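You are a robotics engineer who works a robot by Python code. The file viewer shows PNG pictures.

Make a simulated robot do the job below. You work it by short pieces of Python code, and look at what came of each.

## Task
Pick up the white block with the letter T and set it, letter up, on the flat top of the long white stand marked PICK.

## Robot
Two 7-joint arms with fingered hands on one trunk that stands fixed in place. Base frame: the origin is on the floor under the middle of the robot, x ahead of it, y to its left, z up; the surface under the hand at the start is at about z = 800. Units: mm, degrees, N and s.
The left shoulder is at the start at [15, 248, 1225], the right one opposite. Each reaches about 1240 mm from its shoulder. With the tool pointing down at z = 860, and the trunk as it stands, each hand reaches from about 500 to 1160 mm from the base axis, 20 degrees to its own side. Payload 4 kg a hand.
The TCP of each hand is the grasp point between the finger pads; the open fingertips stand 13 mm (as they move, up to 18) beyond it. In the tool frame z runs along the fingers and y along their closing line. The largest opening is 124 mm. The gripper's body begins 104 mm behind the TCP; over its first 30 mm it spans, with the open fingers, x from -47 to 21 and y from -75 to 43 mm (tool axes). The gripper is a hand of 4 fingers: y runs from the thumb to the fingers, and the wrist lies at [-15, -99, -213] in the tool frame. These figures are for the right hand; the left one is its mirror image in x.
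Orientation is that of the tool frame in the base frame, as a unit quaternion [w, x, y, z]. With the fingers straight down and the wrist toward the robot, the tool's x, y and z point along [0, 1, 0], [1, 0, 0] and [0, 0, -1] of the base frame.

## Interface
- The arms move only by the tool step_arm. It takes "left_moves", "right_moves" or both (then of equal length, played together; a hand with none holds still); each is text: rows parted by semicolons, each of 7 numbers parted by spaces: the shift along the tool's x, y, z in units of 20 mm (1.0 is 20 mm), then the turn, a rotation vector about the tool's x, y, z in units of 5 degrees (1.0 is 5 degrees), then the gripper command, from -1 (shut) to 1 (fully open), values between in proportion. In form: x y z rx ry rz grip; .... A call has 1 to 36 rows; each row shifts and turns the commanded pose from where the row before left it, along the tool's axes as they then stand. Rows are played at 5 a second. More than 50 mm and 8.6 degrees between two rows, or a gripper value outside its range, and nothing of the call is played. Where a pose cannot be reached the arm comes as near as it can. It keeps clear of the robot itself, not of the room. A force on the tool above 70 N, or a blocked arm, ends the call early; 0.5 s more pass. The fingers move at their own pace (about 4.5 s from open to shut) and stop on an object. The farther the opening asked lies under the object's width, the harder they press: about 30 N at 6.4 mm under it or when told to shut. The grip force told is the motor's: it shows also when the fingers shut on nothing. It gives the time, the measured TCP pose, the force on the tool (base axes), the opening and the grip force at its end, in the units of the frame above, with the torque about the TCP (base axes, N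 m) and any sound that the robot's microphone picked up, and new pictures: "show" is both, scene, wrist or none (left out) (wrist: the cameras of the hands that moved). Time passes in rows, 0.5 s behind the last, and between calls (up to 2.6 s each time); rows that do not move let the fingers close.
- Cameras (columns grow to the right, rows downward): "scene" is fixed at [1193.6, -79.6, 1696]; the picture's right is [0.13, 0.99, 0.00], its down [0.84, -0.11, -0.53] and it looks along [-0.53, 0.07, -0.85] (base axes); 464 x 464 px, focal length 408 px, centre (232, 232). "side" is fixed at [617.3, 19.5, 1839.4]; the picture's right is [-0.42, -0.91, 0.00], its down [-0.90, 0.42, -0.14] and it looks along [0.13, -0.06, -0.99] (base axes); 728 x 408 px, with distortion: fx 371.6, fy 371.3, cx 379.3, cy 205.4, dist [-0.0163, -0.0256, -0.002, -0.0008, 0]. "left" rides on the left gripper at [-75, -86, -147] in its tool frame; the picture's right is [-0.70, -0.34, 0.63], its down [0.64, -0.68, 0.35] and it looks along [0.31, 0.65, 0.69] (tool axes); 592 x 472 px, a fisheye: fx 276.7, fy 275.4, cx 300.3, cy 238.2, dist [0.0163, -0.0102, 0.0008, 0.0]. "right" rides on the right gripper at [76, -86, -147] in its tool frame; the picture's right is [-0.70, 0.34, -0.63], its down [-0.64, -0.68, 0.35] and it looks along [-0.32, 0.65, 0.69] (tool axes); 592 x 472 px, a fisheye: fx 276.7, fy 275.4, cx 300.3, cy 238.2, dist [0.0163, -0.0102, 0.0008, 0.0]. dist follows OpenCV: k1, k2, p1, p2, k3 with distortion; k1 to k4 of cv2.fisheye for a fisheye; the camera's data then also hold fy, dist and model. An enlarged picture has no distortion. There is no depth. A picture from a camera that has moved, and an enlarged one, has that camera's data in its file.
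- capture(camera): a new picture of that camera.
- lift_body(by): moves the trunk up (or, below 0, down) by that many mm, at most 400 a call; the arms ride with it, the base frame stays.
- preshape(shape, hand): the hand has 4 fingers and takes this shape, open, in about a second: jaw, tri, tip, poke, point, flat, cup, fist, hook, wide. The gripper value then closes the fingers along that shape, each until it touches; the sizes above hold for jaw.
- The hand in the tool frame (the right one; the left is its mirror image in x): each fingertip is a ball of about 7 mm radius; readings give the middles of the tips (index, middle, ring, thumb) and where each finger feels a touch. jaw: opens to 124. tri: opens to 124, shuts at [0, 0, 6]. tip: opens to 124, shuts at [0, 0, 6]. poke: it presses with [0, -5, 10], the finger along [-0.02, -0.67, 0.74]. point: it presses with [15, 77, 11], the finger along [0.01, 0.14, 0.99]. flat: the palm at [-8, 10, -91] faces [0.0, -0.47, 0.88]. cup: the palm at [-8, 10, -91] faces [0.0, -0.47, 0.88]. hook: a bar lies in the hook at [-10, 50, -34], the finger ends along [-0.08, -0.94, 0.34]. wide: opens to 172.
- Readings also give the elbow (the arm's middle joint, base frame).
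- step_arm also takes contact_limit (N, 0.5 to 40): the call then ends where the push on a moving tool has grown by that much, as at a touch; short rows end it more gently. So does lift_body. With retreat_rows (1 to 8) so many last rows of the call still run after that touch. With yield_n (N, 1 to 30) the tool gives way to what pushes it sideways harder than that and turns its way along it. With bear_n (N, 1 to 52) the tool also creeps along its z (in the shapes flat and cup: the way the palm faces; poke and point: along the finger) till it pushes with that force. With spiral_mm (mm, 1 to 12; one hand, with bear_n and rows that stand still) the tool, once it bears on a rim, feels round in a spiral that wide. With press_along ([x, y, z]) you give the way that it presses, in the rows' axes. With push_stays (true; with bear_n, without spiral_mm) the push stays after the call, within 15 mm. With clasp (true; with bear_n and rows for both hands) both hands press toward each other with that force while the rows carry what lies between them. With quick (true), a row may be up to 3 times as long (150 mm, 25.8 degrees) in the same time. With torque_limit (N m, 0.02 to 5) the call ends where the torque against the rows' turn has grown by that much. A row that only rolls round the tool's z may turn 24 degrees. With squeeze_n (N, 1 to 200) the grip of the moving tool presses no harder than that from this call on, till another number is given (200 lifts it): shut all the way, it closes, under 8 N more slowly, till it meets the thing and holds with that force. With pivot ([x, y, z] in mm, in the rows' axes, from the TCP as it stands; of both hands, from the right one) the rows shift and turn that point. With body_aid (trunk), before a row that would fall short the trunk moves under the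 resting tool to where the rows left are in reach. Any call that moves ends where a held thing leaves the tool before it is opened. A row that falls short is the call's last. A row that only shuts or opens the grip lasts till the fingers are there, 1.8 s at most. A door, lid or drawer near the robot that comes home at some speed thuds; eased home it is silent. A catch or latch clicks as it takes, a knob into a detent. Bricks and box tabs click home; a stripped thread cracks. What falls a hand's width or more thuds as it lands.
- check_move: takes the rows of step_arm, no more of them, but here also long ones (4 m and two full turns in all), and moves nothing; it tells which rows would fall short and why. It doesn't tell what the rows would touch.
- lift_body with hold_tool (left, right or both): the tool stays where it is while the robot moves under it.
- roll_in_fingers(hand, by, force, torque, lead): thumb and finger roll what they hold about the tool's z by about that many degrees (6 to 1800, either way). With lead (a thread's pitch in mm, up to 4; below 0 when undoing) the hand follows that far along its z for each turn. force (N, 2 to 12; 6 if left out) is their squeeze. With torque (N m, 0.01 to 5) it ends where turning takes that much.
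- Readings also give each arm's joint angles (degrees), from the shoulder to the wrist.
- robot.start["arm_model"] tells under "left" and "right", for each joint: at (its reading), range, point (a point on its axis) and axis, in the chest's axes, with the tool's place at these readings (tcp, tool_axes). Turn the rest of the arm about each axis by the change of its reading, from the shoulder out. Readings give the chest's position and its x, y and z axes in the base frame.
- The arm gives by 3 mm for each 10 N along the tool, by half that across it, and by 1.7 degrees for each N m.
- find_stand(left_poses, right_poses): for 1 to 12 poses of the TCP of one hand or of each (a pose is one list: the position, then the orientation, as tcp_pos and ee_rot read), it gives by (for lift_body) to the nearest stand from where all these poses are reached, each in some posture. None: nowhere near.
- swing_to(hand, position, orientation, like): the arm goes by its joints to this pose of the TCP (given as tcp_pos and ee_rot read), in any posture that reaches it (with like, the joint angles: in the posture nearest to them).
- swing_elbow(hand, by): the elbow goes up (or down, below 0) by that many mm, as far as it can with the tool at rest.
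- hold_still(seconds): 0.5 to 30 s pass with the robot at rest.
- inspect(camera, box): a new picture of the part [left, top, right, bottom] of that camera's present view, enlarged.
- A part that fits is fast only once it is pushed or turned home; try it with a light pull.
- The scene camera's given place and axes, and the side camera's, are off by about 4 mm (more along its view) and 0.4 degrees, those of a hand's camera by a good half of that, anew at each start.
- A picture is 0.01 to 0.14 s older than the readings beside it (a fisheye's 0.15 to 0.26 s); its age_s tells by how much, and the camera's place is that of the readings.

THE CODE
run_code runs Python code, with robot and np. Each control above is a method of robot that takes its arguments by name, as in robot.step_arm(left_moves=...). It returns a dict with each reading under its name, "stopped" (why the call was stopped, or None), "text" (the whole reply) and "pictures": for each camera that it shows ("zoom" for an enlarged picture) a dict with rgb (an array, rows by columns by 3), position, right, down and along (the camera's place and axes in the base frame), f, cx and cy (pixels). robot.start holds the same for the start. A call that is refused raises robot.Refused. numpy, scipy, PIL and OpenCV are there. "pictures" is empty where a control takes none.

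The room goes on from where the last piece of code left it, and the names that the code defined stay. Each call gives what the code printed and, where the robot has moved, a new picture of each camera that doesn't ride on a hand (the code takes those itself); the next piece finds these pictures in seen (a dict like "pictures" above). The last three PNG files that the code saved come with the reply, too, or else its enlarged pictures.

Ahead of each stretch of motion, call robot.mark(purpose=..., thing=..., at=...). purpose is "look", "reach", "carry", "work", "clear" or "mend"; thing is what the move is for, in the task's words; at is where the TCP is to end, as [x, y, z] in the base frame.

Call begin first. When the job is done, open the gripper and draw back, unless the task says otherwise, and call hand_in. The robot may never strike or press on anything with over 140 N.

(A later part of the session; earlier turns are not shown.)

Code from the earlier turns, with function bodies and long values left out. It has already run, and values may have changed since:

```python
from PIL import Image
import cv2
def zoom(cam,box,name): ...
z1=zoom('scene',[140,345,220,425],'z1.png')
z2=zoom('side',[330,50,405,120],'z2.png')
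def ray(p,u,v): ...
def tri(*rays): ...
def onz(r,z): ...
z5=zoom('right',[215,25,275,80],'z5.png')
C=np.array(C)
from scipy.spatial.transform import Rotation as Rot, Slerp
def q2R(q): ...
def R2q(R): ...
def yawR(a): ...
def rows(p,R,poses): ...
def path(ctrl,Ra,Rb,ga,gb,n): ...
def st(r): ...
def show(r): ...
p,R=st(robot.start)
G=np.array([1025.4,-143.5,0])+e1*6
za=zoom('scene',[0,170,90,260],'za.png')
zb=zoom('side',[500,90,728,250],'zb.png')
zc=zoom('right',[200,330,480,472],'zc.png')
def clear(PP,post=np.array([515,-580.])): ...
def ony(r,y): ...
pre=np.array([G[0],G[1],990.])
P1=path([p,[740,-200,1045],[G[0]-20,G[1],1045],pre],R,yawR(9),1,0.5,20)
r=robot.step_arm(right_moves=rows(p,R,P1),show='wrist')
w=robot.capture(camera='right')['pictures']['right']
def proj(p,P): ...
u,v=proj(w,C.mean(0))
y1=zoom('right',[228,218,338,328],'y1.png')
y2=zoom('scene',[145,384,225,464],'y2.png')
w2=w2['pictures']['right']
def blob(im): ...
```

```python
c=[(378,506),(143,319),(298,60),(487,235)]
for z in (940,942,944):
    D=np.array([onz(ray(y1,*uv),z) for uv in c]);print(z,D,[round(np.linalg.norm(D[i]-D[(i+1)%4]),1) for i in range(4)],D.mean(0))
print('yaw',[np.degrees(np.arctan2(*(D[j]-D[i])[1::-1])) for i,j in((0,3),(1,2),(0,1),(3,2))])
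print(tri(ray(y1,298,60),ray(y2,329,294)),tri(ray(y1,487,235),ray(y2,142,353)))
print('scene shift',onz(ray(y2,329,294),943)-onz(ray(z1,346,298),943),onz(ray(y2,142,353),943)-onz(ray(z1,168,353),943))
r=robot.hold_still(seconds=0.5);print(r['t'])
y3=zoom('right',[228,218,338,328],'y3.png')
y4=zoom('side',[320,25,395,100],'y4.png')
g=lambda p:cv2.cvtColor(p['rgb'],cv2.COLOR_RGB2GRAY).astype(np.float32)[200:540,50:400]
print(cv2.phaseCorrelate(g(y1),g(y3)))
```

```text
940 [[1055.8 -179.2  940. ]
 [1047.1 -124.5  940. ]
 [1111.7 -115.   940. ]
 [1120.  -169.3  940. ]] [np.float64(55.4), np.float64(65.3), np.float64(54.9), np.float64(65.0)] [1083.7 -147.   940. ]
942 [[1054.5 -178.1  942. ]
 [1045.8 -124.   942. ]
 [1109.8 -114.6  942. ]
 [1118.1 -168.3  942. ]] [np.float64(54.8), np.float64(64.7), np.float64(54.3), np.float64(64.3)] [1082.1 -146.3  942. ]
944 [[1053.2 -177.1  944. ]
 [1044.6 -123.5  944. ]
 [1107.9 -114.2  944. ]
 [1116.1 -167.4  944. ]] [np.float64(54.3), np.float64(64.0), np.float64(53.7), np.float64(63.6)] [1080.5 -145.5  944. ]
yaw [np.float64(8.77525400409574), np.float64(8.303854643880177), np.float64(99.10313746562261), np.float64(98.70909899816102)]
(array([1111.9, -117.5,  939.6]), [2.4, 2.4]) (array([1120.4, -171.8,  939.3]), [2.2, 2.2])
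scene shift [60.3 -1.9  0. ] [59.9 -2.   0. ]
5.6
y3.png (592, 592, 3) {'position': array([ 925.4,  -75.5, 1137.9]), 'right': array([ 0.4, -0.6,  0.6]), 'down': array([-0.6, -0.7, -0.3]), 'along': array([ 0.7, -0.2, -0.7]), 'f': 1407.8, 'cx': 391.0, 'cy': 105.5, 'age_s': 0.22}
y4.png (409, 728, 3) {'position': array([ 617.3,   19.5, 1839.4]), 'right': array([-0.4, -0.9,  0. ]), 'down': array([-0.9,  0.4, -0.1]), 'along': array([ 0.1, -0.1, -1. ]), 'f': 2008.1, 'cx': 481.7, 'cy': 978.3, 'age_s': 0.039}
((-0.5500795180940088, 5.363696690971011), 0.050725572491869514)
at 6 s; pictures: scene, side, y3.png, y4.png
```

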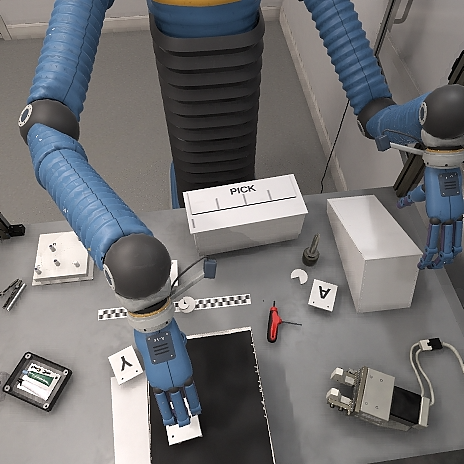

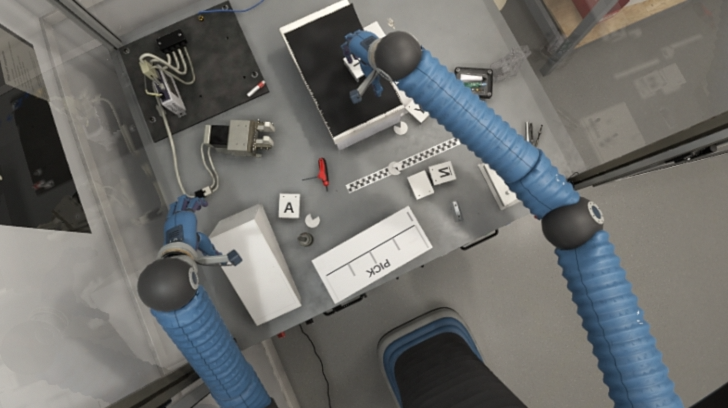

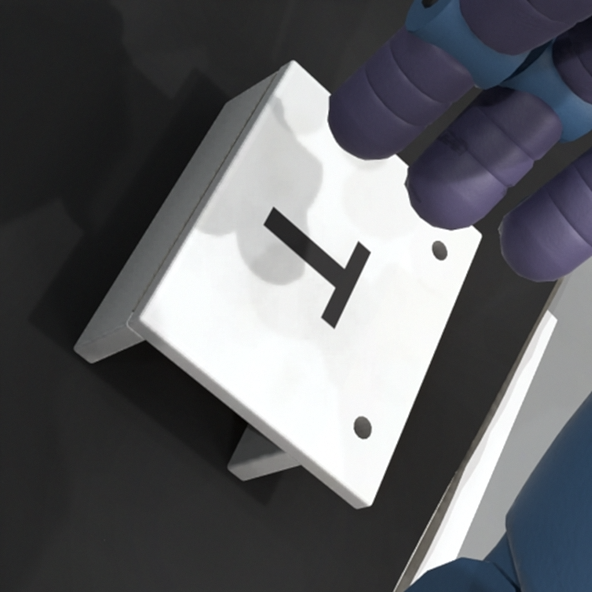

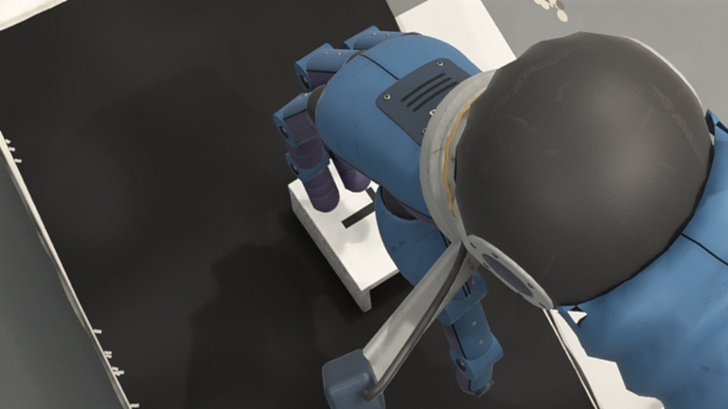

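```python
show(r)
p,R=st(r)
for t in r['right_fingertips']: print(proj(y3,p+R.apply(t)))
c=[(373,503),(138,317),(293,60),(482,234)]
old=[(370,435),(191,253),(289,189.5),(448.5,358)]
sh=np.array([60.1,-2,0])
for a_,b_ in zip(c,old):
    o,d=ray(z5,*b_);print('hand/hand',tri(ray(y3,*a_),(o+sh,d)))
print('side/hand',tri(ray(y3,138,317),ray(y4,361.5,291)),tri(ray(y3,293,60),ray(y4,288,185)))
print('side shift',onz(ray(y4,361.5,291),942)-onz(ray(z2,359,284),942))
for z in (939,941,943):
    D=np.array([onz(ray(y3,*uv),z) for uv in c]);print(z,[round(np.linalg.norm(D[i]-D[(i+1)%4]),1) for i in range(4)],D.mean(0))
print(robot.check_move(right_moves=rows(p,R,[([1082,-140,980],yawR(8.8),0.5),([1082,-140,939],yawR(8.8),0.5)]))['text'])
```

```text
None 5.6
right_tcp_pos [1023.9, -137.6, 992.3]
right_ee_rot [0.001, 0.65, 0.76, -0.001]
right_wrist_force [0.8, 0.0, 0.0]
right_mean force [0.05, 0.11, -0.29]
right_moment [-0.02, 0.01, 0.0]
right_gripper_width 94.3
right_grip_force 0.1
right_shape jaw
right_fingertips [[8.1, 54.1, 5.0], [-8.8, 53.7, 5.0], [-24.8, 54.2, 0.3], [0.3, -55.4, 3.9]]
right_joint angles [72.8, 16.7, -49.5, 58.5, 42.0, -72.8, 20.5]
right_elbow [505.3, -372.3, 1085.7]
[391.2 102.8]
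[464.5 173.6]
[553.1 225.4]
[ 96.9 852.1]
hand/hand (array([1053.2, -176.6,  944. ]), [0.5, 0.5])
hand/hand (array([1044.4, -123.3,  944.3]), [0.7, 0.7])
hand/hand (array([1106.4, -114. ,  945. ]), [0.6, 0.6])
hand/hand (array([1115. , -166.8,  944.8]), [0.7, 0.7])
side/hand (array([1066.5, -128.8,  910.5]), [3.0, 3.0]) (array([1128.2, -116.7,  921.1]), [1.6, 1.6])
side shift [60.3 -0.7 -0. ]
939 [np.float64(55.3), np.float64(64.9), np.float64(54.7), np.float64(64.6)] [1083.6 -146.6  939. ]
941 [np.float64(54.8), np.float64(64.3), np.float64(54.2), np.float64(63.9)] [1082.  -145.9  941. ]
943 [np.float64(54.2), np.float64(63.6), np.float64(53.6), np.float64(63.3)] [1080.4 -145.2  943. ]
every row is in reach
right fingertips at the last pose, as now bent (base frame): [[1134.0, -123.0, 934.0], [1136.0, -140.0, 934.0], [1139.0, -156.0, 939.0], [1027.0, -148.0, 935.0]]
at 6 s; pictures: scene, side
```

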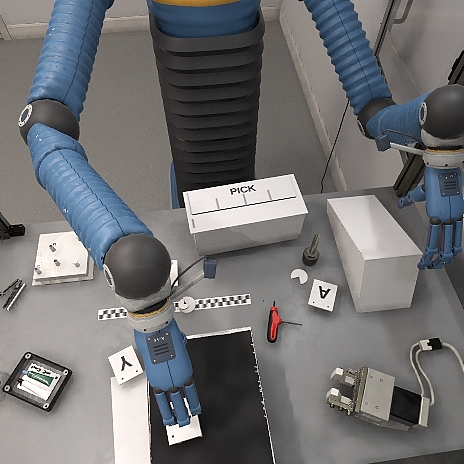

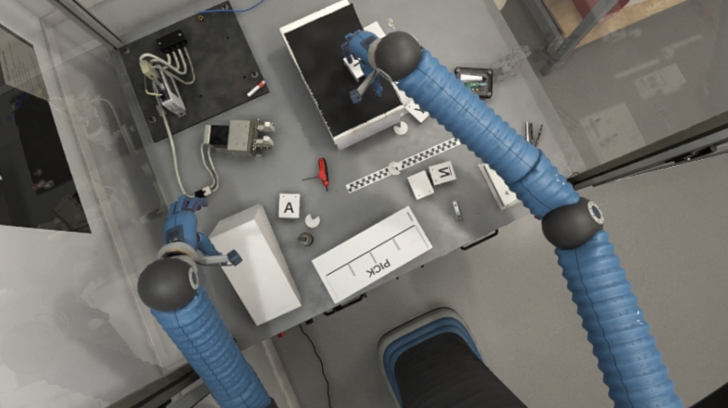

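```python
G=np.array([1083.3,-140.0,941.5])
P2=path([p,[G[0],G[1],992],[G[0],G[1],982],G],R,yawR(8.8),0.5,0.5,9)
print(np.array([x[0] for x in P2]))
robot.mark(purpose='reach',thing='white block with the letter T',at=G.tolist())
r=robot.step_arm(right_moves=rows(p,R,P2),show='wrist');show(r)
Image.fromarray(r['pictures']['right']['rgb']).save('w.png')
y5=zoom('right',[195,205,385,400],'y5.png')
y6=zoom('scene',[145,384,225,464],'y6.png')
```

```text
[[1027.2 -137.7  992.3]
 [1036.  -138.1  992.1]
 [1048.8 -138.6  991.3]
 [1063.7 -139.2  988.6]
 [1077.2 -139.8  980.5]
 [1082.4 -140.   966.4]
 [1083.2 -140.   953.6]
 [1083.3 -140.   944.8]
 [1083.3 -140.   941.5]]
None 7.8
right_tcp_pos [1084.3, -139.6, 940.2]
right_ee_rot [0.001, 0.65, 0.76, -0.001]
right_wrist_force [-0.8, 0.1, 0.4]
right_moment [0.01, 0.0, -0.01]
right_gripper_width 94.3
right_grip_force 0.1
right_shape jaw
right_fingertips [[8.1, 54.1, 5.0], [-8.8, 53.7, 5.0], [-24.8, 54.2, 0.3], [0.3, -55.4, 3.9]]
right_joint angles [75.9, 8.9, -48.5, 37.2, 42.2, -62.4, 11.3]
right_elbow [522.3, -301.6, 1110.2]
right joints allow a turn about the tool's z of [50.0, -30.0]
y5.png (592, 592, 3) {'position': array([ 986.5,  -76.3, 1084.8]), 'right': array([ 0.4, -0.6,  0.6]), 'down': array([-0.6, -0.7, -0.3]), 'along': array([ 0.7, -0.2, -0.7]), 'f': 714.6, 'cx': 330.1, 'cy': 90.7, 'age_s': 0.216}
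y6.png (464, 464, 3) {'position': array([1193.6,  -79.6, 1696. ]), 'right': array([0.1, 1. , 0. ]), 'down': array([ 0.8, -0.1, -0.5]), 'along': array([-0.5,  0.1, -0.8]), 'f': 2363.8, 'cx': 504.6, 'cy': -881.6, 'age_s': 0.043}
at 8 s; pictures: scene, side, w.png, y5.png, y6.png
```

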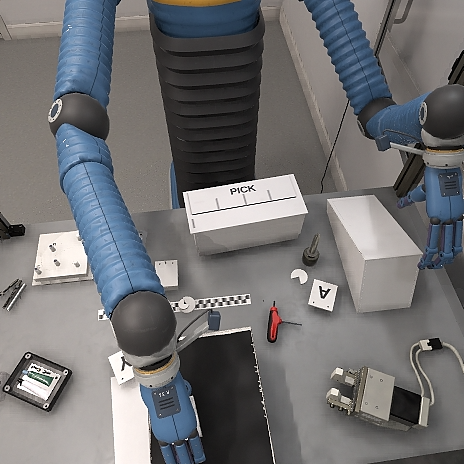

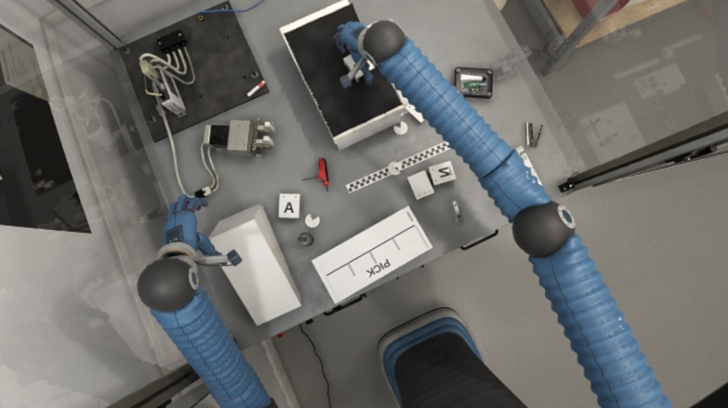

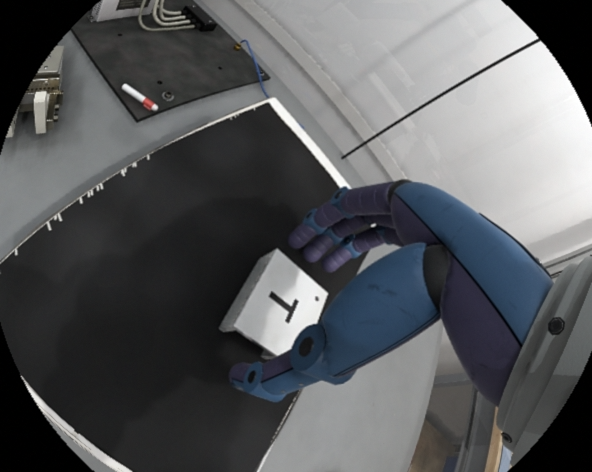

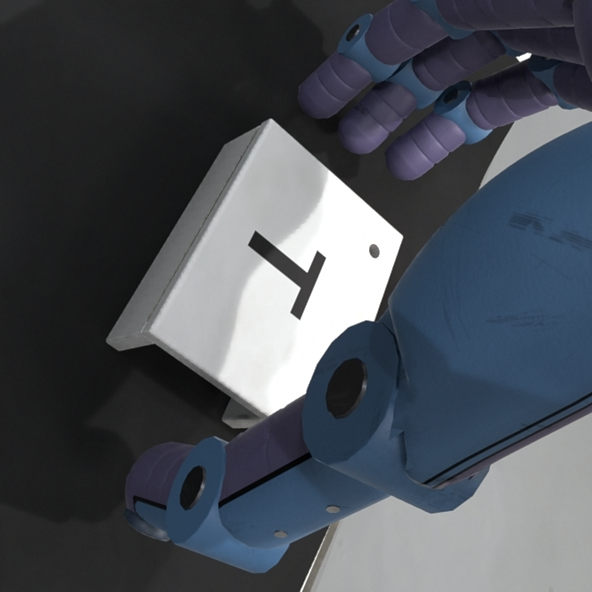

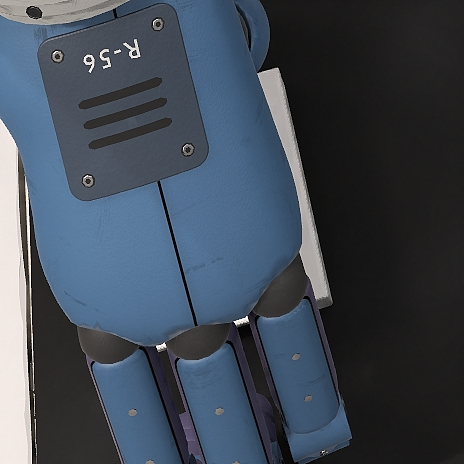

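```python
p,R=st(r)
cc=[(150,329),(272,119),(404,237)]
for a_,b_ in zip(cc,c[1:]):
    P,e=tri(ray(y5,*a_),ray(y3,*b_));print(P,e,R.inv().apply(P-p))
for z in (939,941,943,945):
    D=np.array([onz(ray(y5,*uv),z) for uv in cc]);print(z,np.linalg.norm(np.diff(D,axis=0),axis=1),R.inv().apply(D-p).round(1).tolist())
```

```text
[1044.  -121.9  943.1] [1.3, 1.3] [ 23.8 -37.1  -2.9]
[1101.2 -111.8  948.7] [1.3, 1.3] [24.8 21.  -8.6]
[1118.4 -168.1  938.5] [1.5, 1.5] [-33.4  29.3   1.8]
939 [63.8 54.1] [[23.6, -36.0, 1.1], [22.4, 27.7, 1.1], [-31.6, 27.3, 1.3]]
941 [62.9 53.3] [[24.3, -36.7, -0.9], [23.2, 26.1, -0.9], [-30.1, 25.7, -0.7]]
943 [62.  52.6] [[25.1, -37.4, -2.9], [23.9, 24.6, -2.9], [-28.6, 24.2, -2.7]]
945 [61.1 51.8] [[25.8, -38.1, -4.9], [24.7, 23.0, -4.9], [-27.1, 22.6, -4.7]]
at 8 s; pictures: none, as the robot has not moved
```

```python
robot.mark(purpose='reach',thing='white block with the letter T',at=[1082.3,-139.9,940.2])
r=robot.step_arm(right_moves='0 -0.1 0 0 0 0 -1; '+'; '.join(['0 0 0 0 0 0 -1']*6),squeeze_n=12,show='wrist');show(r)
y7=zoom('right',[195,205,385,400],'y7.png')
y8=zoom('side',[320,25,395,100],'y8.png')
```

```text
None 9.7
right_tcp_pos [1081.6, -140.3, 940.5]
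right_ee_rot [0.001, 0.65, 0.76, -0.001]
right_wrist_force [-0.1, -0.5, 0.7]
right_mean force [-0.16, -0.17, 0.03]
right_moment [0.0, 0.04, -0.04]
right_gripper_width 66.3
right_grip_force 9.2
right_shape jaw
right_fingertips [[7.9, 33.1, 6.3], [-8.7, 35.8, 5.5], [-25.0, 36.4, -0.1], [0.4, -48.4, 3.5]]
right_touch [[7.7, 27.5, 1.9], None, None, [0.3, -35.3, -1.3]]
right_joint angles [75.6, 9.2, -48.6, 38.1, 42.2, -62.7, 11.7]
right_elbow [520.8, -301.5, 1109.2]
right joints allow a turn about the tool's z of [50.0, -30.0]
y7.png (592, 592, 3) {'position': array([ 983.9,  -79.3, 1086.1]), 'right': array([ 0.4, -0.6,  0.6]), 'down': array([-0.6, -0.7, -0.3]), 'along': array([ 0.7, -0.2, -0.7]), 'f': 714.6, 'cx': 330.1, 'cy': 90.7, 'age_s': 0.227}
y8.png (409, 728, 3) {'position': array([ 617.3,   19.5, 1839.4]), 'right': array([-0.4, -0.9,  0. ]), 'down': array([-0.9,  0.4, -0.1]), 'along': array([ 0.1, -0.1, -1. ]), 'f': 2008.1, 'cx': 481.7, 'cy': 978.3, 'age_s': 0.047}
at 10 s; pictures: scene, side, y7.png, y8.png
```

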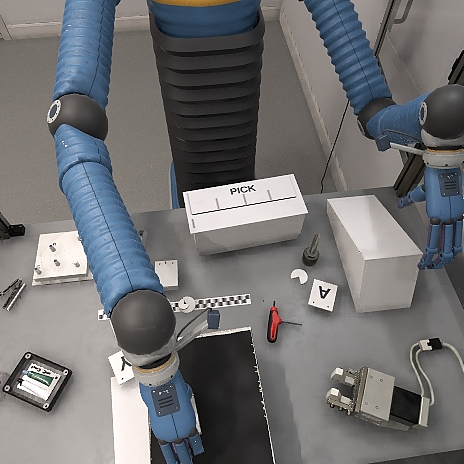

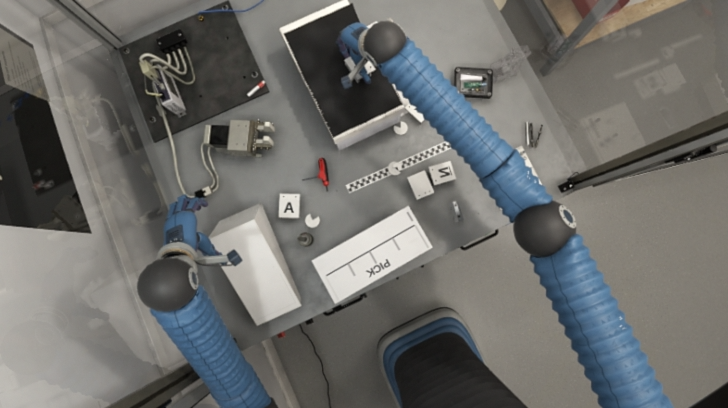

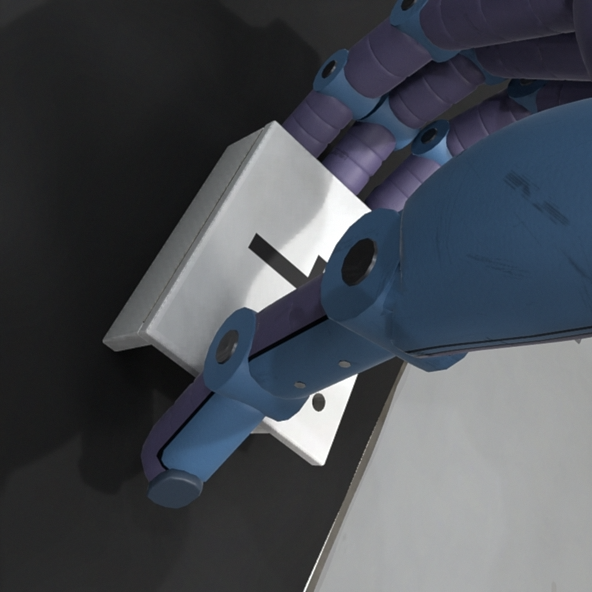

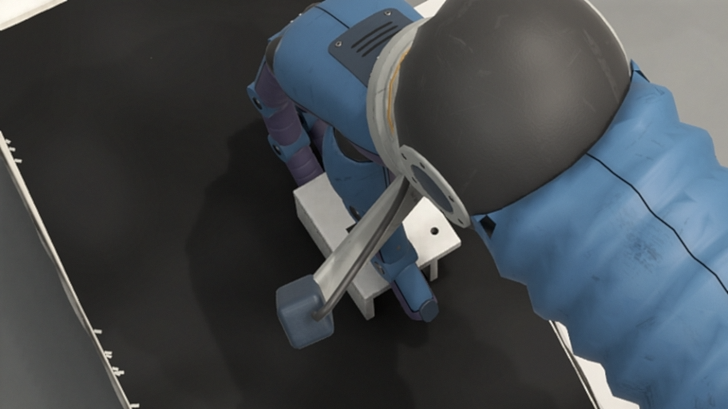

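```python
def ontoolx(pic,uv,p,R,x):
    o,d=ray(pic,*uv);o=R.inv().apply(o-p);d=R.inv().apply(d);return o+d*(x-o[0])/d[0]
print('before',ontoolx(y5,(192+8,487-7),p,R,10),ontoolx(y5,(345+8,387-7),p,R,12))
p,R=st(r)
print('now',ontoolx(y7,(228+8,345-7),p,R,10),ontoolx(y7,(358+8,260-7),p,R,12),ontoolx(y7,(175+8,487-7),p,R,0),proj(y7,p+R.apply(r['right_fingertips'][3])))
r=robot.hold_still(seconds=0.5);show(r)
y9=zoom('right',[195,205,385,400],'y9.png')
y10=zoom('left',[470,0,592,110],'y10.png')
```

```text
before [ 10.  -59.9 -21. ] [ 12.  -45.  -56.4]
now [ 10.  -33.7 -15.6] [ 12.  -22.4 -52. ] [  0.  -57.5  -1.2] [191.  434.3]
None 10.2
right_tcp_pos [1081.4, -140.3, 941.0]
right_ee_rot [0.001, 0.65, 0.76, -0.001]
right_wrist_force [0.3, 0.9, 1.6]
right_mean force [0.05, -0.02, 0.86]
right_moment [-0.02, 0.07, 0.01]
right_gripper_width 54.7
right_grip_force 11.5
right_shape jaw
right_fingertips [[7.3, 27.4, 2.2], [-8.7, 27.7, 4.3], [-25.3, 33.5, -0.2], [0.3, -37.8, 7.9]]
right_touch [[8.9, 36.5, -13.6], [-14.8, 31.9, 2.1], [-20.3, 35.4, -2.4], [0.4, -25.5, -0.9]]
right_joint angles [75.6, 9.2, -48.6, 38.0, 42.2, -62.8, 11.6]
right_elbow [520.2, -305.4, 1106.8]
y9.png (592, 592, 3) {'position': array([ 984. ,  -78. , 1086.9]), 'right': array([ 0.4, -0.6,  0.6]), 'down': array([-0.6, -0.7, -0.3]), 'along': array([ 0.7, -0.2, -0.7]), 'f': 714.6, 'cx': 330.1, 'cy': 90.7, 'age_s': 0.235}
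y10.png (592, 592, 3) {'position': array([ 734.2,  254.3, 1160.1]), 'right': array([-0.3, -0.7, -0.6]), 'down': array([-0.7,  0.6, -0.3]), 'along': array([ 0.6,  0.3, -0.7]), 'f': 378.5, 'cx': -219.9, 'cy': 811.5, 'age_s': 0.217}
at 10 s; pictures: scene, side, y9.png, y10.png
```

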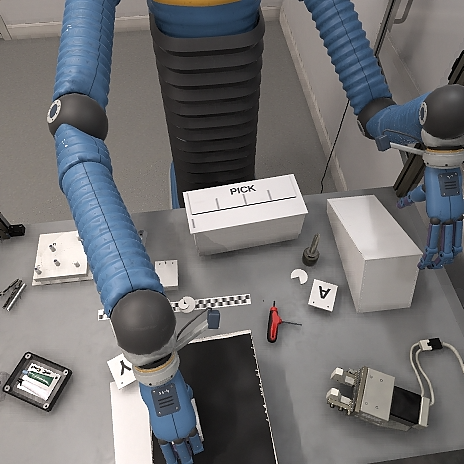

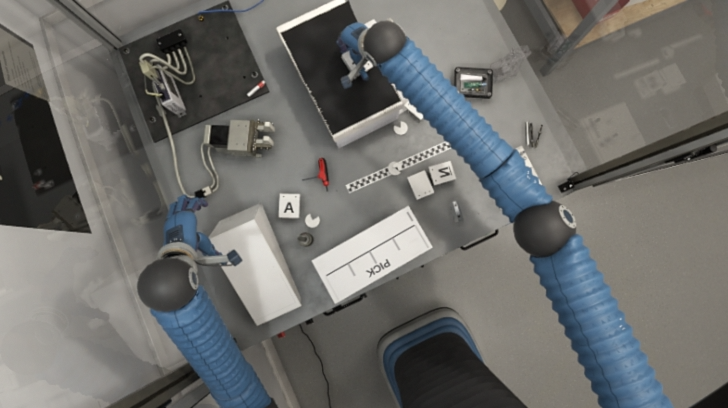

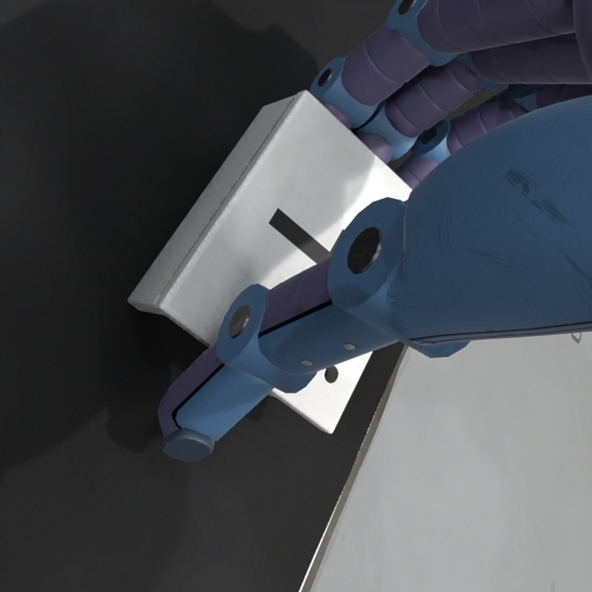

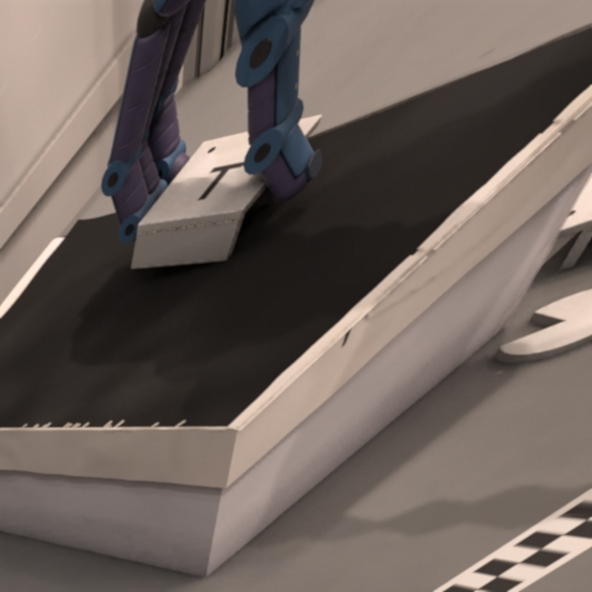

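```python
r=robot.hold_still(seconds=0.5);show(r)
p,R=st(r)
y9=zoom('right',[195,205,385,400],'y9.png')
lc=robot.capture(camera='left')['pictures']['left']
u,v=proj(lc,p);print(u,v)
y10=zoom('left',[int(u-25),max(0,int(v-25)),int(u+25),max(0,int(v-25))+50],'y10.png')
y11=zoom('side',[320,25,395,100],'y11.png')
```

```text
None 10.8
right_tcp_pos [1082.3, -139.7, 941.3]
right_ee_rot [0.001, 0.65, 0.76, -0.001]
right_wrist_force [-0.4, 0.1, 1.3]
right_mean force [0.08, 0.67, 1.56]
right_moment [0.02, 0.04, -0.04]
right_gripper_width 46.7
right_grip_force 12.0
right_shape jaw
right_fingertips [[8.2, 24.8, 3.8], [-8.8, 23.0, 4.1], [-26.6, 27.9, -1.3], [-0.1, -36.6, 7.2]]
right_touch [[10.0, 35.5, -15.1], [-14.6, 27.7, 0.9], [-20.0, 28.7, -3.5], [1.6, -26.0, -0.5]]
right_joint angles [75.7, 9.2, -48.5, 38.0, 42.2, -62.8, 11.6]
right_elbow [520.2, -305.4, 1106.8]
y9.png (592, 592, 3) {'position': array([ 984. ,  -78.1, 1087.1]), 'right': array([ 0.4, -0.6,  0.6]), 'down': array([-0.6, -0.7, -0.3]), 'along': array([ 0.7, -0.2, -0.7]), 'f': 714.6, 'cx': 330.1, 'cy': 90.7, 'age_s': 0.21}
479.48021248948004 -13.089815052111021
y10.png (592, 592, 3) {'position': array([ 734.1,  254.3, 1160.2]), 'right': array([-0.3, -0.7, -0.6]), 'down': array([-0.7,  0.6, -0.3]), 'along': array([ 0.6,  0.3, -0.7]), 'f': 426.0, 'cx': -321.7, 'cy': 913.4, 'age_s': 0.192}
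y11.png (409, 728, 3) {'position': array([ 617.3,   19.5, 1839.4]), 'right': array([-0.4, -0.9,  0. ]), 'down': array([-0.9,  0.4, -0.1]), 'along': array([ 0.1, -0.1, -1. ]), 'f': 2008.1, 'cx': 481.7, 'cy': 978.3, 'age_s': 0.03}
at 11 s; pictures: scene, side, y9.png, y10.png, y11.png
```

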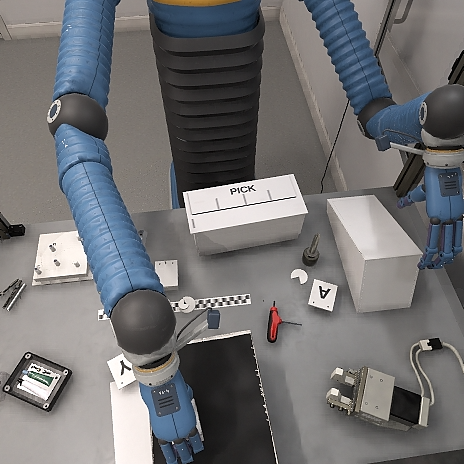

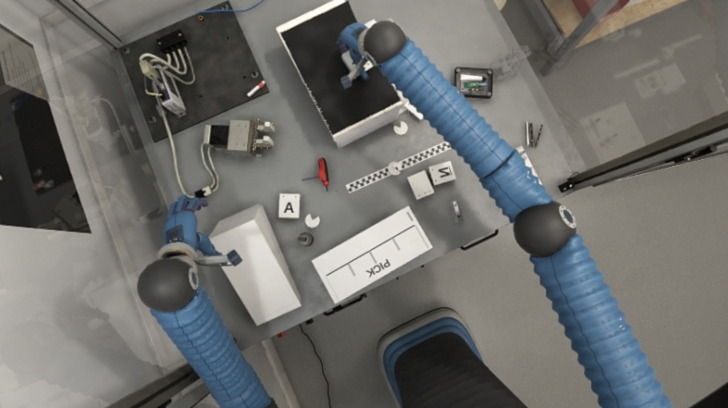

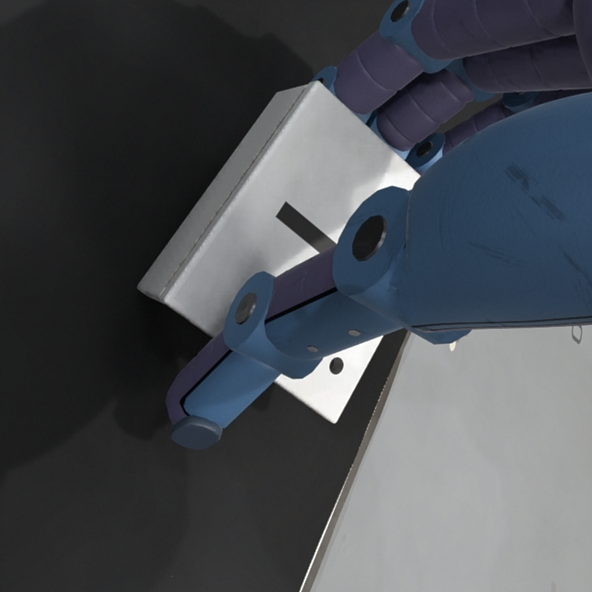

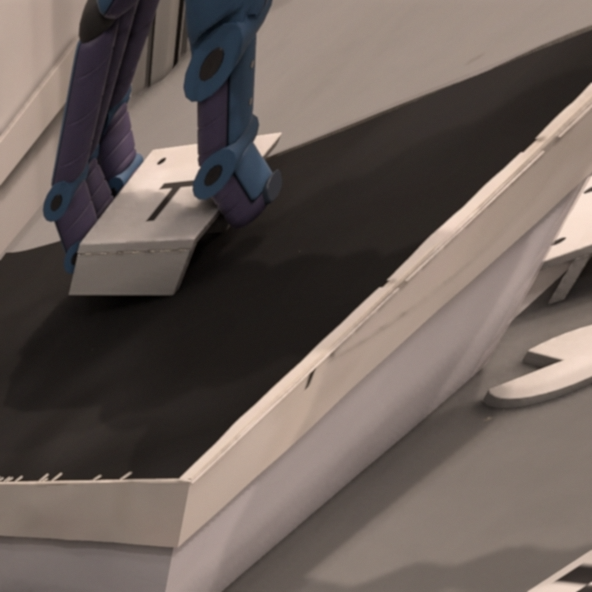

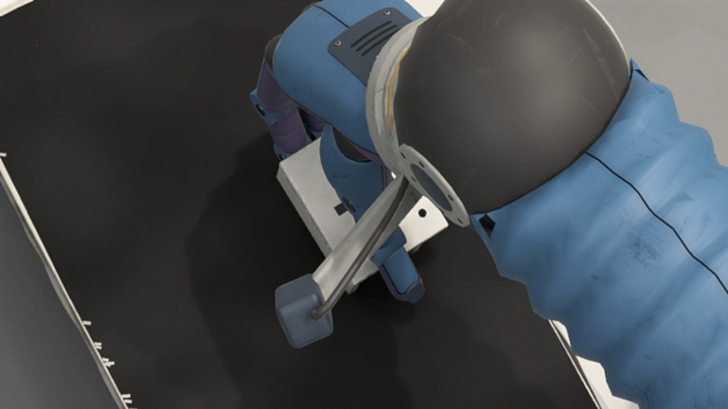

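```python
robot.mark(purpose='mend',thing='white block with the letter T',at=p.tolist())
gs=list(np.linspace(-0.2,0.34,8))+[0.34]
r=robot.step_arm(right_moves='; '.join('0 0 0 0 0 0 %.3f'%g for g in gs));show(r)
p,R=st(r)
y9=zoom('right',[195,205,385,400],'y9.png')
y10=zoom('left',[454,0,504,50],'y10.png')
y11=zoom('side',[320,25,395,100],'y11.png')
```

```text
None 13.7
right_tcp_pos [1080.9, -140.1, 939.8]
right_ee_rot [0.001, 0.65, 0.76, -0.001]
right_wrist_force [0.4, -0.2, 0.6]
right_mean force [0.01, 0.08, 0.52]
right_moment [0.03, 0.0, -0.01]
right_gripper_width 84.0
right_grip_force 0.0
right_shape jaw
right_fingertips [[8.1, 50.6, 5.2], [-9.2, 51.9, 4.8], [-26.3, 51.2, -0.2], [0.2, -49.8, 4.3]]
right_touch [[8.8, 52.8, -16.8], [-15.3, 57.9, -0.7], [-21.7, 52.4, -3.8], None]
right_joint angles [75.6, 9.2, -48.6, 38.1, 42.1, -62.7, 11.7]
right_elbow [520.2, -305.4, 1106.8]
right joints allow a turn about the tool's z of [50.0, -30.0]
y9.png (592, 592, 3) {'position': array([ 984.5,  -78.7, 1086.6]), 'right': array([ 0.4, -0.6,  0.6]), 'down': array([-0.6, -0.7, -0.3]), 'along': array([ 0.7, -0.2, -0.7]), 'f': 714.6, 'cx': 330.1, 'cy': 90.7, 'age_s': 0.227}
y10.png (592, 592, 3) {'position': array([ 734.2,  254.3, 1160.1]), 'right': array([-0.3, -0.7, -0.6]), 'down': array([-0.7,  0.6, -0.3]), 'along': array([ 0.6,  0.3, -0.7]), 'f': 426.0, 'cx': -321.7, 'cy': 913.4, 'age_s': 0.209}
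y11.png (409, 728, 3) {'position': array([ 617.3,   19.5, 1839.4]), 'right': array([-0.4, -0.9,  0. ]), 'down': array([-0.9,  0.4, -0.1]), 'along': array([ 0.1, -0.1, -1. ]), 'f': 2008.1, 'cx': 481.7, 'cy': 978.3, 'age_s': 0.047}
at 14 s; pictures: scene, side, y9.png, y10.png, y11.png
```

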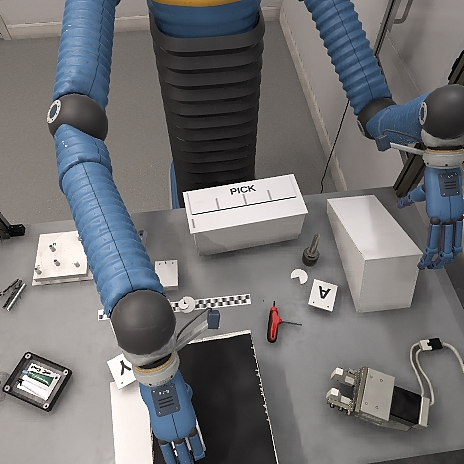

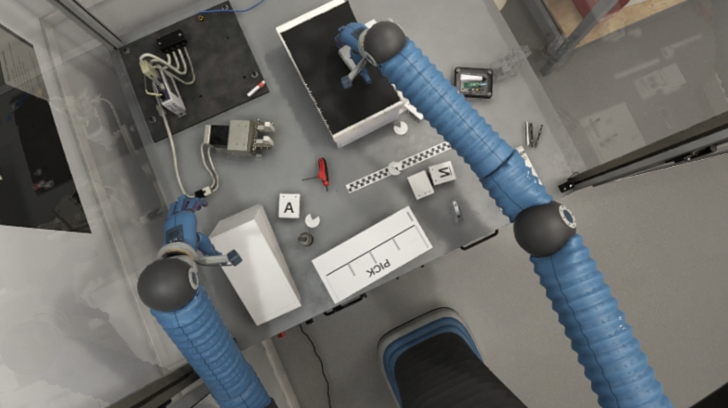

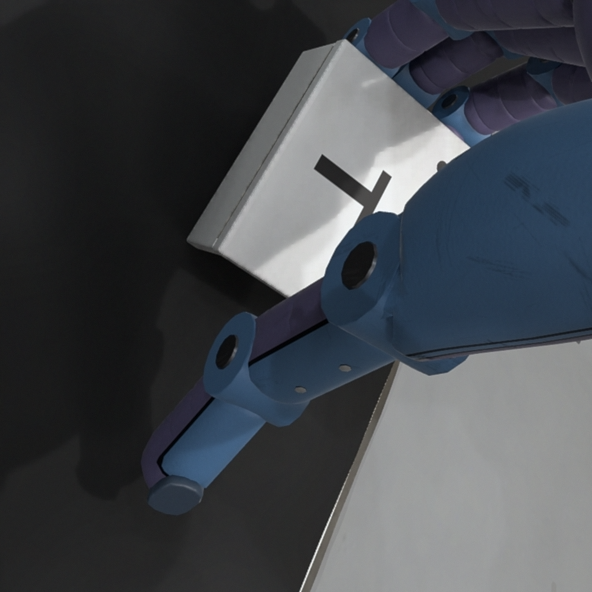

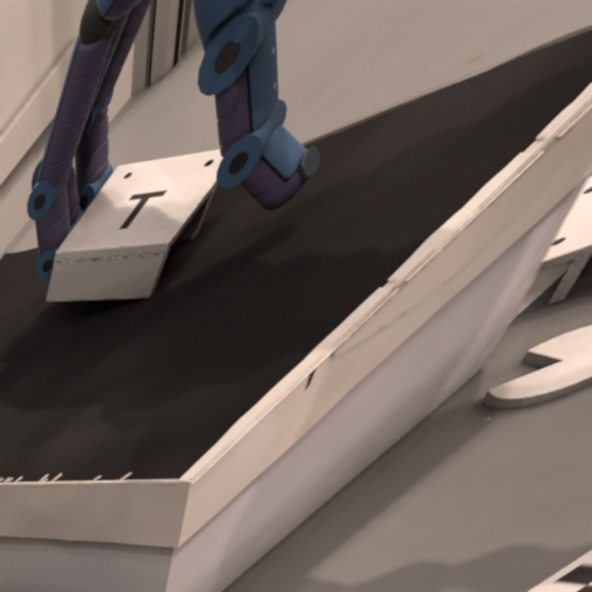

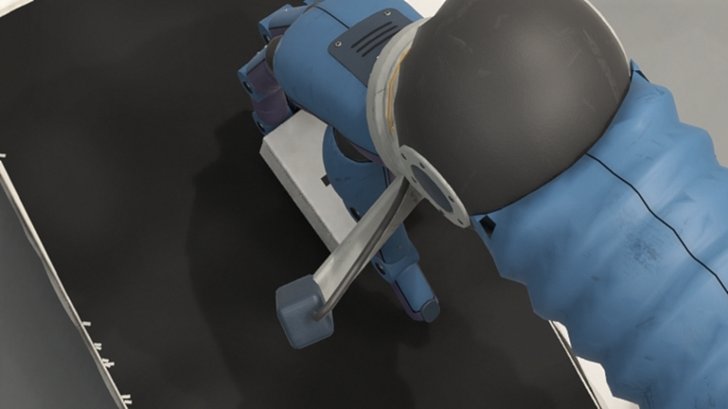

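```python
robot.mark(purpose='mend',thing='white block with the letter T',at=p.tolist())
gs=list(np.linspace(0.42,1,8))+[1]
r=robot.step_arm(right_moves='; '.join('0 0 0 0 0 0 %.3f'%g for g in gs));show(r)
p,R=st(r)
y9=zoom('right',[195,185,385,400],'y9.png')
y10=zoom('left',[454,0,504,50],'y10.png')
y11=zoom('side',[320,15,395,90],'y11.png')
```

```text
None 17.5
right_tcp_pos [1081.0, -140.2, 939.9]
right_ee_rot [0.001, 0.65, 0.76, -0.001]
right_wrist_force [0.3, 0.5, 0.4]
right_mean force [-0.15, -0.04, 0.26]
right_moment [0.01, -0.01, 0.02]
right_gripper_width 115.6
right_grip_force 0.0
right_shape jaw
right_fingertips [[7.9, 68.5, 5.1], [-8.6, 70.0, 4.0], [-25.0, 69.7, 0.3], [0.4, -68.8, 0.7]]
right_touch [[7.3, 63.4, -17.9], [-15.0, 72.9, 0.2], [-20.9, 69.9, -3.6], None]
right_joint angles [75.6, 9.2, -48.5, 38.1, 42.2, -62.7, 11.7]
right_elbow [521.3, -305.6, 1109.1]
right joints allow a turn about the tool's z of [50.0, -30.0]
y9.png (592, 592, 3) {'position': array([ 984.5,  -78.8, 1086.6]), 'right': array([ 0.4, -0.6,  0.6]), 'down': array([-0.6, -0.7, -0.3]), 'along': array([ 0.7, -0.2, -0.7]), 'f': 653.2, 'cx': 327.2, 'cy': 133.8, 'age_s': 0.209}
y10.png (592, 592, 3) {'position': array([ 734.2,  254.2, 1160.1]), 'right': array([-0.3, -0.7, -0.6]), 'down': array([-0.7,  0.6, -0.3]), 'along': array([ 0.6,  0.3, -0.7]), 'f': 426.0, 'cx': -321.7, 'cy': 913.4, 'age_s': 0.22}
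y11.png (409, 728, 3) {'position': array([ 617.3,   19.5, 1839.4]), 'right': array([-0.4, -0.9,  0. ]), 'down': array([-0.9,  0.4, -0.1]), 'along': array([ 0.1, -0.1, -1. ]), 'f': 2005.7, 'cx': 481.6, 'cy': 1031.6, 'age_s': 0.019}
at 19 s; pictures: scene, side, y9.png, y10.png, y11.png
```

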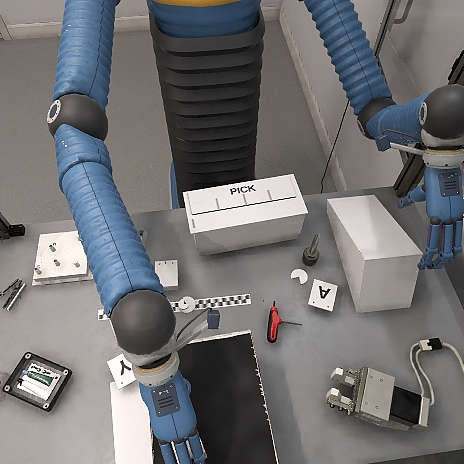

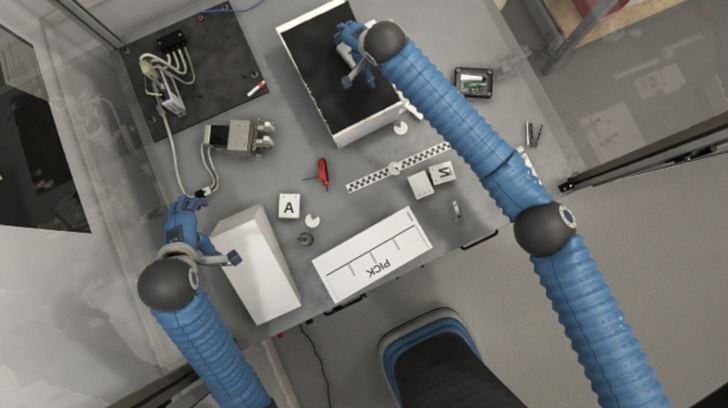

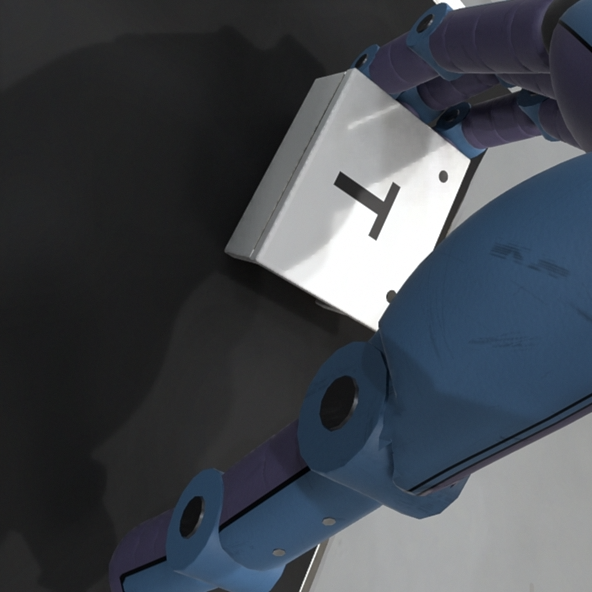

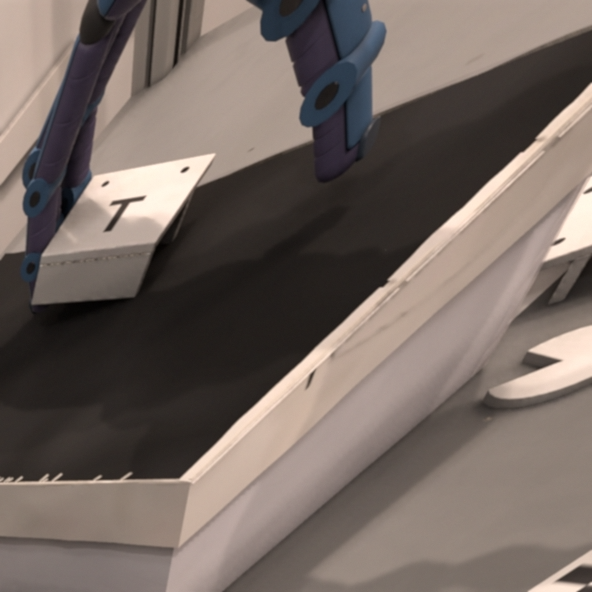

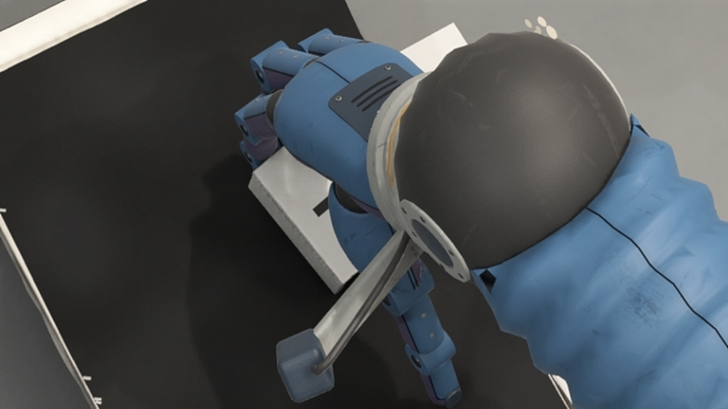

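```python
from scipy.optimize import least_squares
Wb,Lb,Hb=54.,63.8,22.5
# block frame like the tool's: x across (toward flush wall), y along (far), z down; origin middle of top
BP=dict(nl=(Wb/2,-Lb/2,0),fl=(Wb/2,Lb/2,0),fr=(-Wb/2,Lb/2,0),nr=(-Wb/2,-Lb/2,0),nlb=(Wb/2,-Lb/2,Hb),flb=(Wb/2,Lb/2,Hb))
def fit(pic,obs,p,R):
    def res(x):
        Q=Rot.from_rotvec(x[3:],degrees=True)
        return np.concatenate([proj(pic,p+R.apply(x[:3]+Q.apply(BP[k])))-np.array(v) for k,v in obs.items()])
    s=least_squares(res,np.array([0,10,0,1,1,1.]));Q=Rot.from_rotvec(s.x[3:],degrees=True)
    print('pose in tool',s.x,'res',s.fun)
    for k in BP: t=s.x[:3]+Q.apply(BP[k]);print(k,t,p+R.apply(t))
    return s.x
x=fit(y9,dict(nl=(256,259),fl=(356,68),fr=(471,160),nlb=(223,250),flb=(316,78)),p,R)
pit=lambda a:Rot.from_rotvec([-a,0,0],degrees=True)
print((R*pit(5)).apply([0,0,100]))
for d,a in((50,0),(60,0),(60,3),(70,3),(80,3),(80,6)):
    print(d,a,robot.check_move(right_moves=rows(p,R,[(p+R.apply([0,d,-5]),R*pit(a),1)]))['text'])
y12=zoom('left',[454,12,478,32],'y12.png')
y13=zoom('scene',[150,404,220,464],'y13.png')
```

```text
pose in tool [-10.8  33.2 -12.  -20.1   2.   -8.7] res [-0.1 -0.1 -0.8 -0.5 -0.7  0.7  0.5  0.8  1.1 -0.9]
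nl [11.4 -0.6 -1.2] [1078.6 -129.1  941.1]
fl [ 20.4  58.6 -23.2] [1135.7 -110.9  963. ]
fr [-32.9  66.9 -22.7] [1152.2 -162.3  962.7]
nr [-42.    7.7  -0.8] [1095.2 -180.5  940.8]
nlb [12.7  7.  19.9] [1086.  -126.6  920. ]
flb [21.8 66.2 -2.1] [1143.  -108.4  941.9]
[  8.6   1.1 -99.6]
50 0 right hand would fall short: row 1 (row 1: the arm is stretched; short by 21.0 mm and 0.0 degrees; the last pose is in reach with the trunk moved by -150.0 mm; with body_aid the robot looks for a place from which the rows are in reach)
right fingertips at the last pose, as now bent (base frame): [[1197.0, -114.0, 941.0], [1200.0, -130.0, 941.0], [1203.0, -147.0, 946.0], [1062.0, -143.0, 945.0]]
60 0 right hand would fall short: row 1 (row 1: the arm is stretched; short by 31.0 mm and 0.0 degrees; the last pose is in reach with the trunk moved by -250.0 mm; with body_aid the robot looks for a place from which the rows are in reach)
right fingertips at the last pose, as now bent (base frame): [[1207.0, -112.0, 941.0], [1210.0, -129.0, 941.0], [1213.0, -146.0, 946.0], [1072.0, -141.0, 945.0]]
60 3 right hand would fall short: row 1 (row 1: the arm is stretched; short by 25.0 mm and 1.0 degrees; the last pose is in reach with the trunk moved by -150.0 mm; with body_aid the robot looks for a place from which the rows are in reach)
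right fingertips at the last pose, as now bent (base frame): [[1207.0, -112.0, 945.0], [1210.0, -129.0, 945.0], [1213.0, -146.0, 950.0], [1072.0, -141.0, 942.0]]
70 3 right hand would fall short: row 1 (row 1: the arm is stretched; short by 36.0 mm and 2.0 degrees; the last pose is in reach with the trunk moved by -200.0 mm; with body_aid the robot looks for a place from which the rows are in reach)
right fingertips at the last pose, as now bent (base frame): [[1217.0, -111.0, 945.0], [1220.0, -127.0, 945.0], [1223.0, -144.0, 950.0], [1082.0, -140.0, 942.0]]
80 3 right hand would fall short: row 1 (row 1: the arm is stretched; short by 47.0 mm and 2.0 degrees; no clear posture reaches the last pose from here; with body_aid the robot looks for a place from which the rows are in reach)
right fingertips at the last pose, as now bent (base frame): [[1227.0, -109.0, 945.0], [1230.0, -126.0, 945.0], [1233.0, -143.0, 950.0], [1092.0, -138.0, 942.0]]
80 6 right hand would fall short: row 1 (row 1: the arm is stretched; short by 40.0 mm and 3.0 degrees; the last pose is in reach with the trunk moved by -200.0 mm; with body_aid the robot looks for a place from which the rows are in reach)
right fingertips at the last pose, as now bent (base frame): [[1227.0, -109.0, 949.0], [1230.0, -126.0, 949.0], [1233.0, -143.0, 954.0], [1092.0, -138.0, 938.0]]
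y12.png (592, 592, 3) {'position': array([ 734.2,  254.3, 1160.1]), 'right': array([-0.3, -0.7, -0.6]), 'down': array([-0.7,  0.6, -0.3]), 'along': array([ 0.6,  0.3, -0.7]), 'f': 2208.4, 'cx': -1726.2, 'cy': 2941.8, 'age_s': 0.192}
y13.png (464, 464, 3) {'position': array([1193.6,  -79.6, 1696. ]), 'right': array([0.1, 1. , 0. ]), 'down': array([ 0.8, -0.1, -0.5]), 'along': array([-0.5,  0.1, -0.8]), 'f': 2701.5, 'cx': 543.5, 'cy': -1073.8, 'age_s': 0.042}
at 22 s; pictures: scene, side, y12.png, y13.png
```

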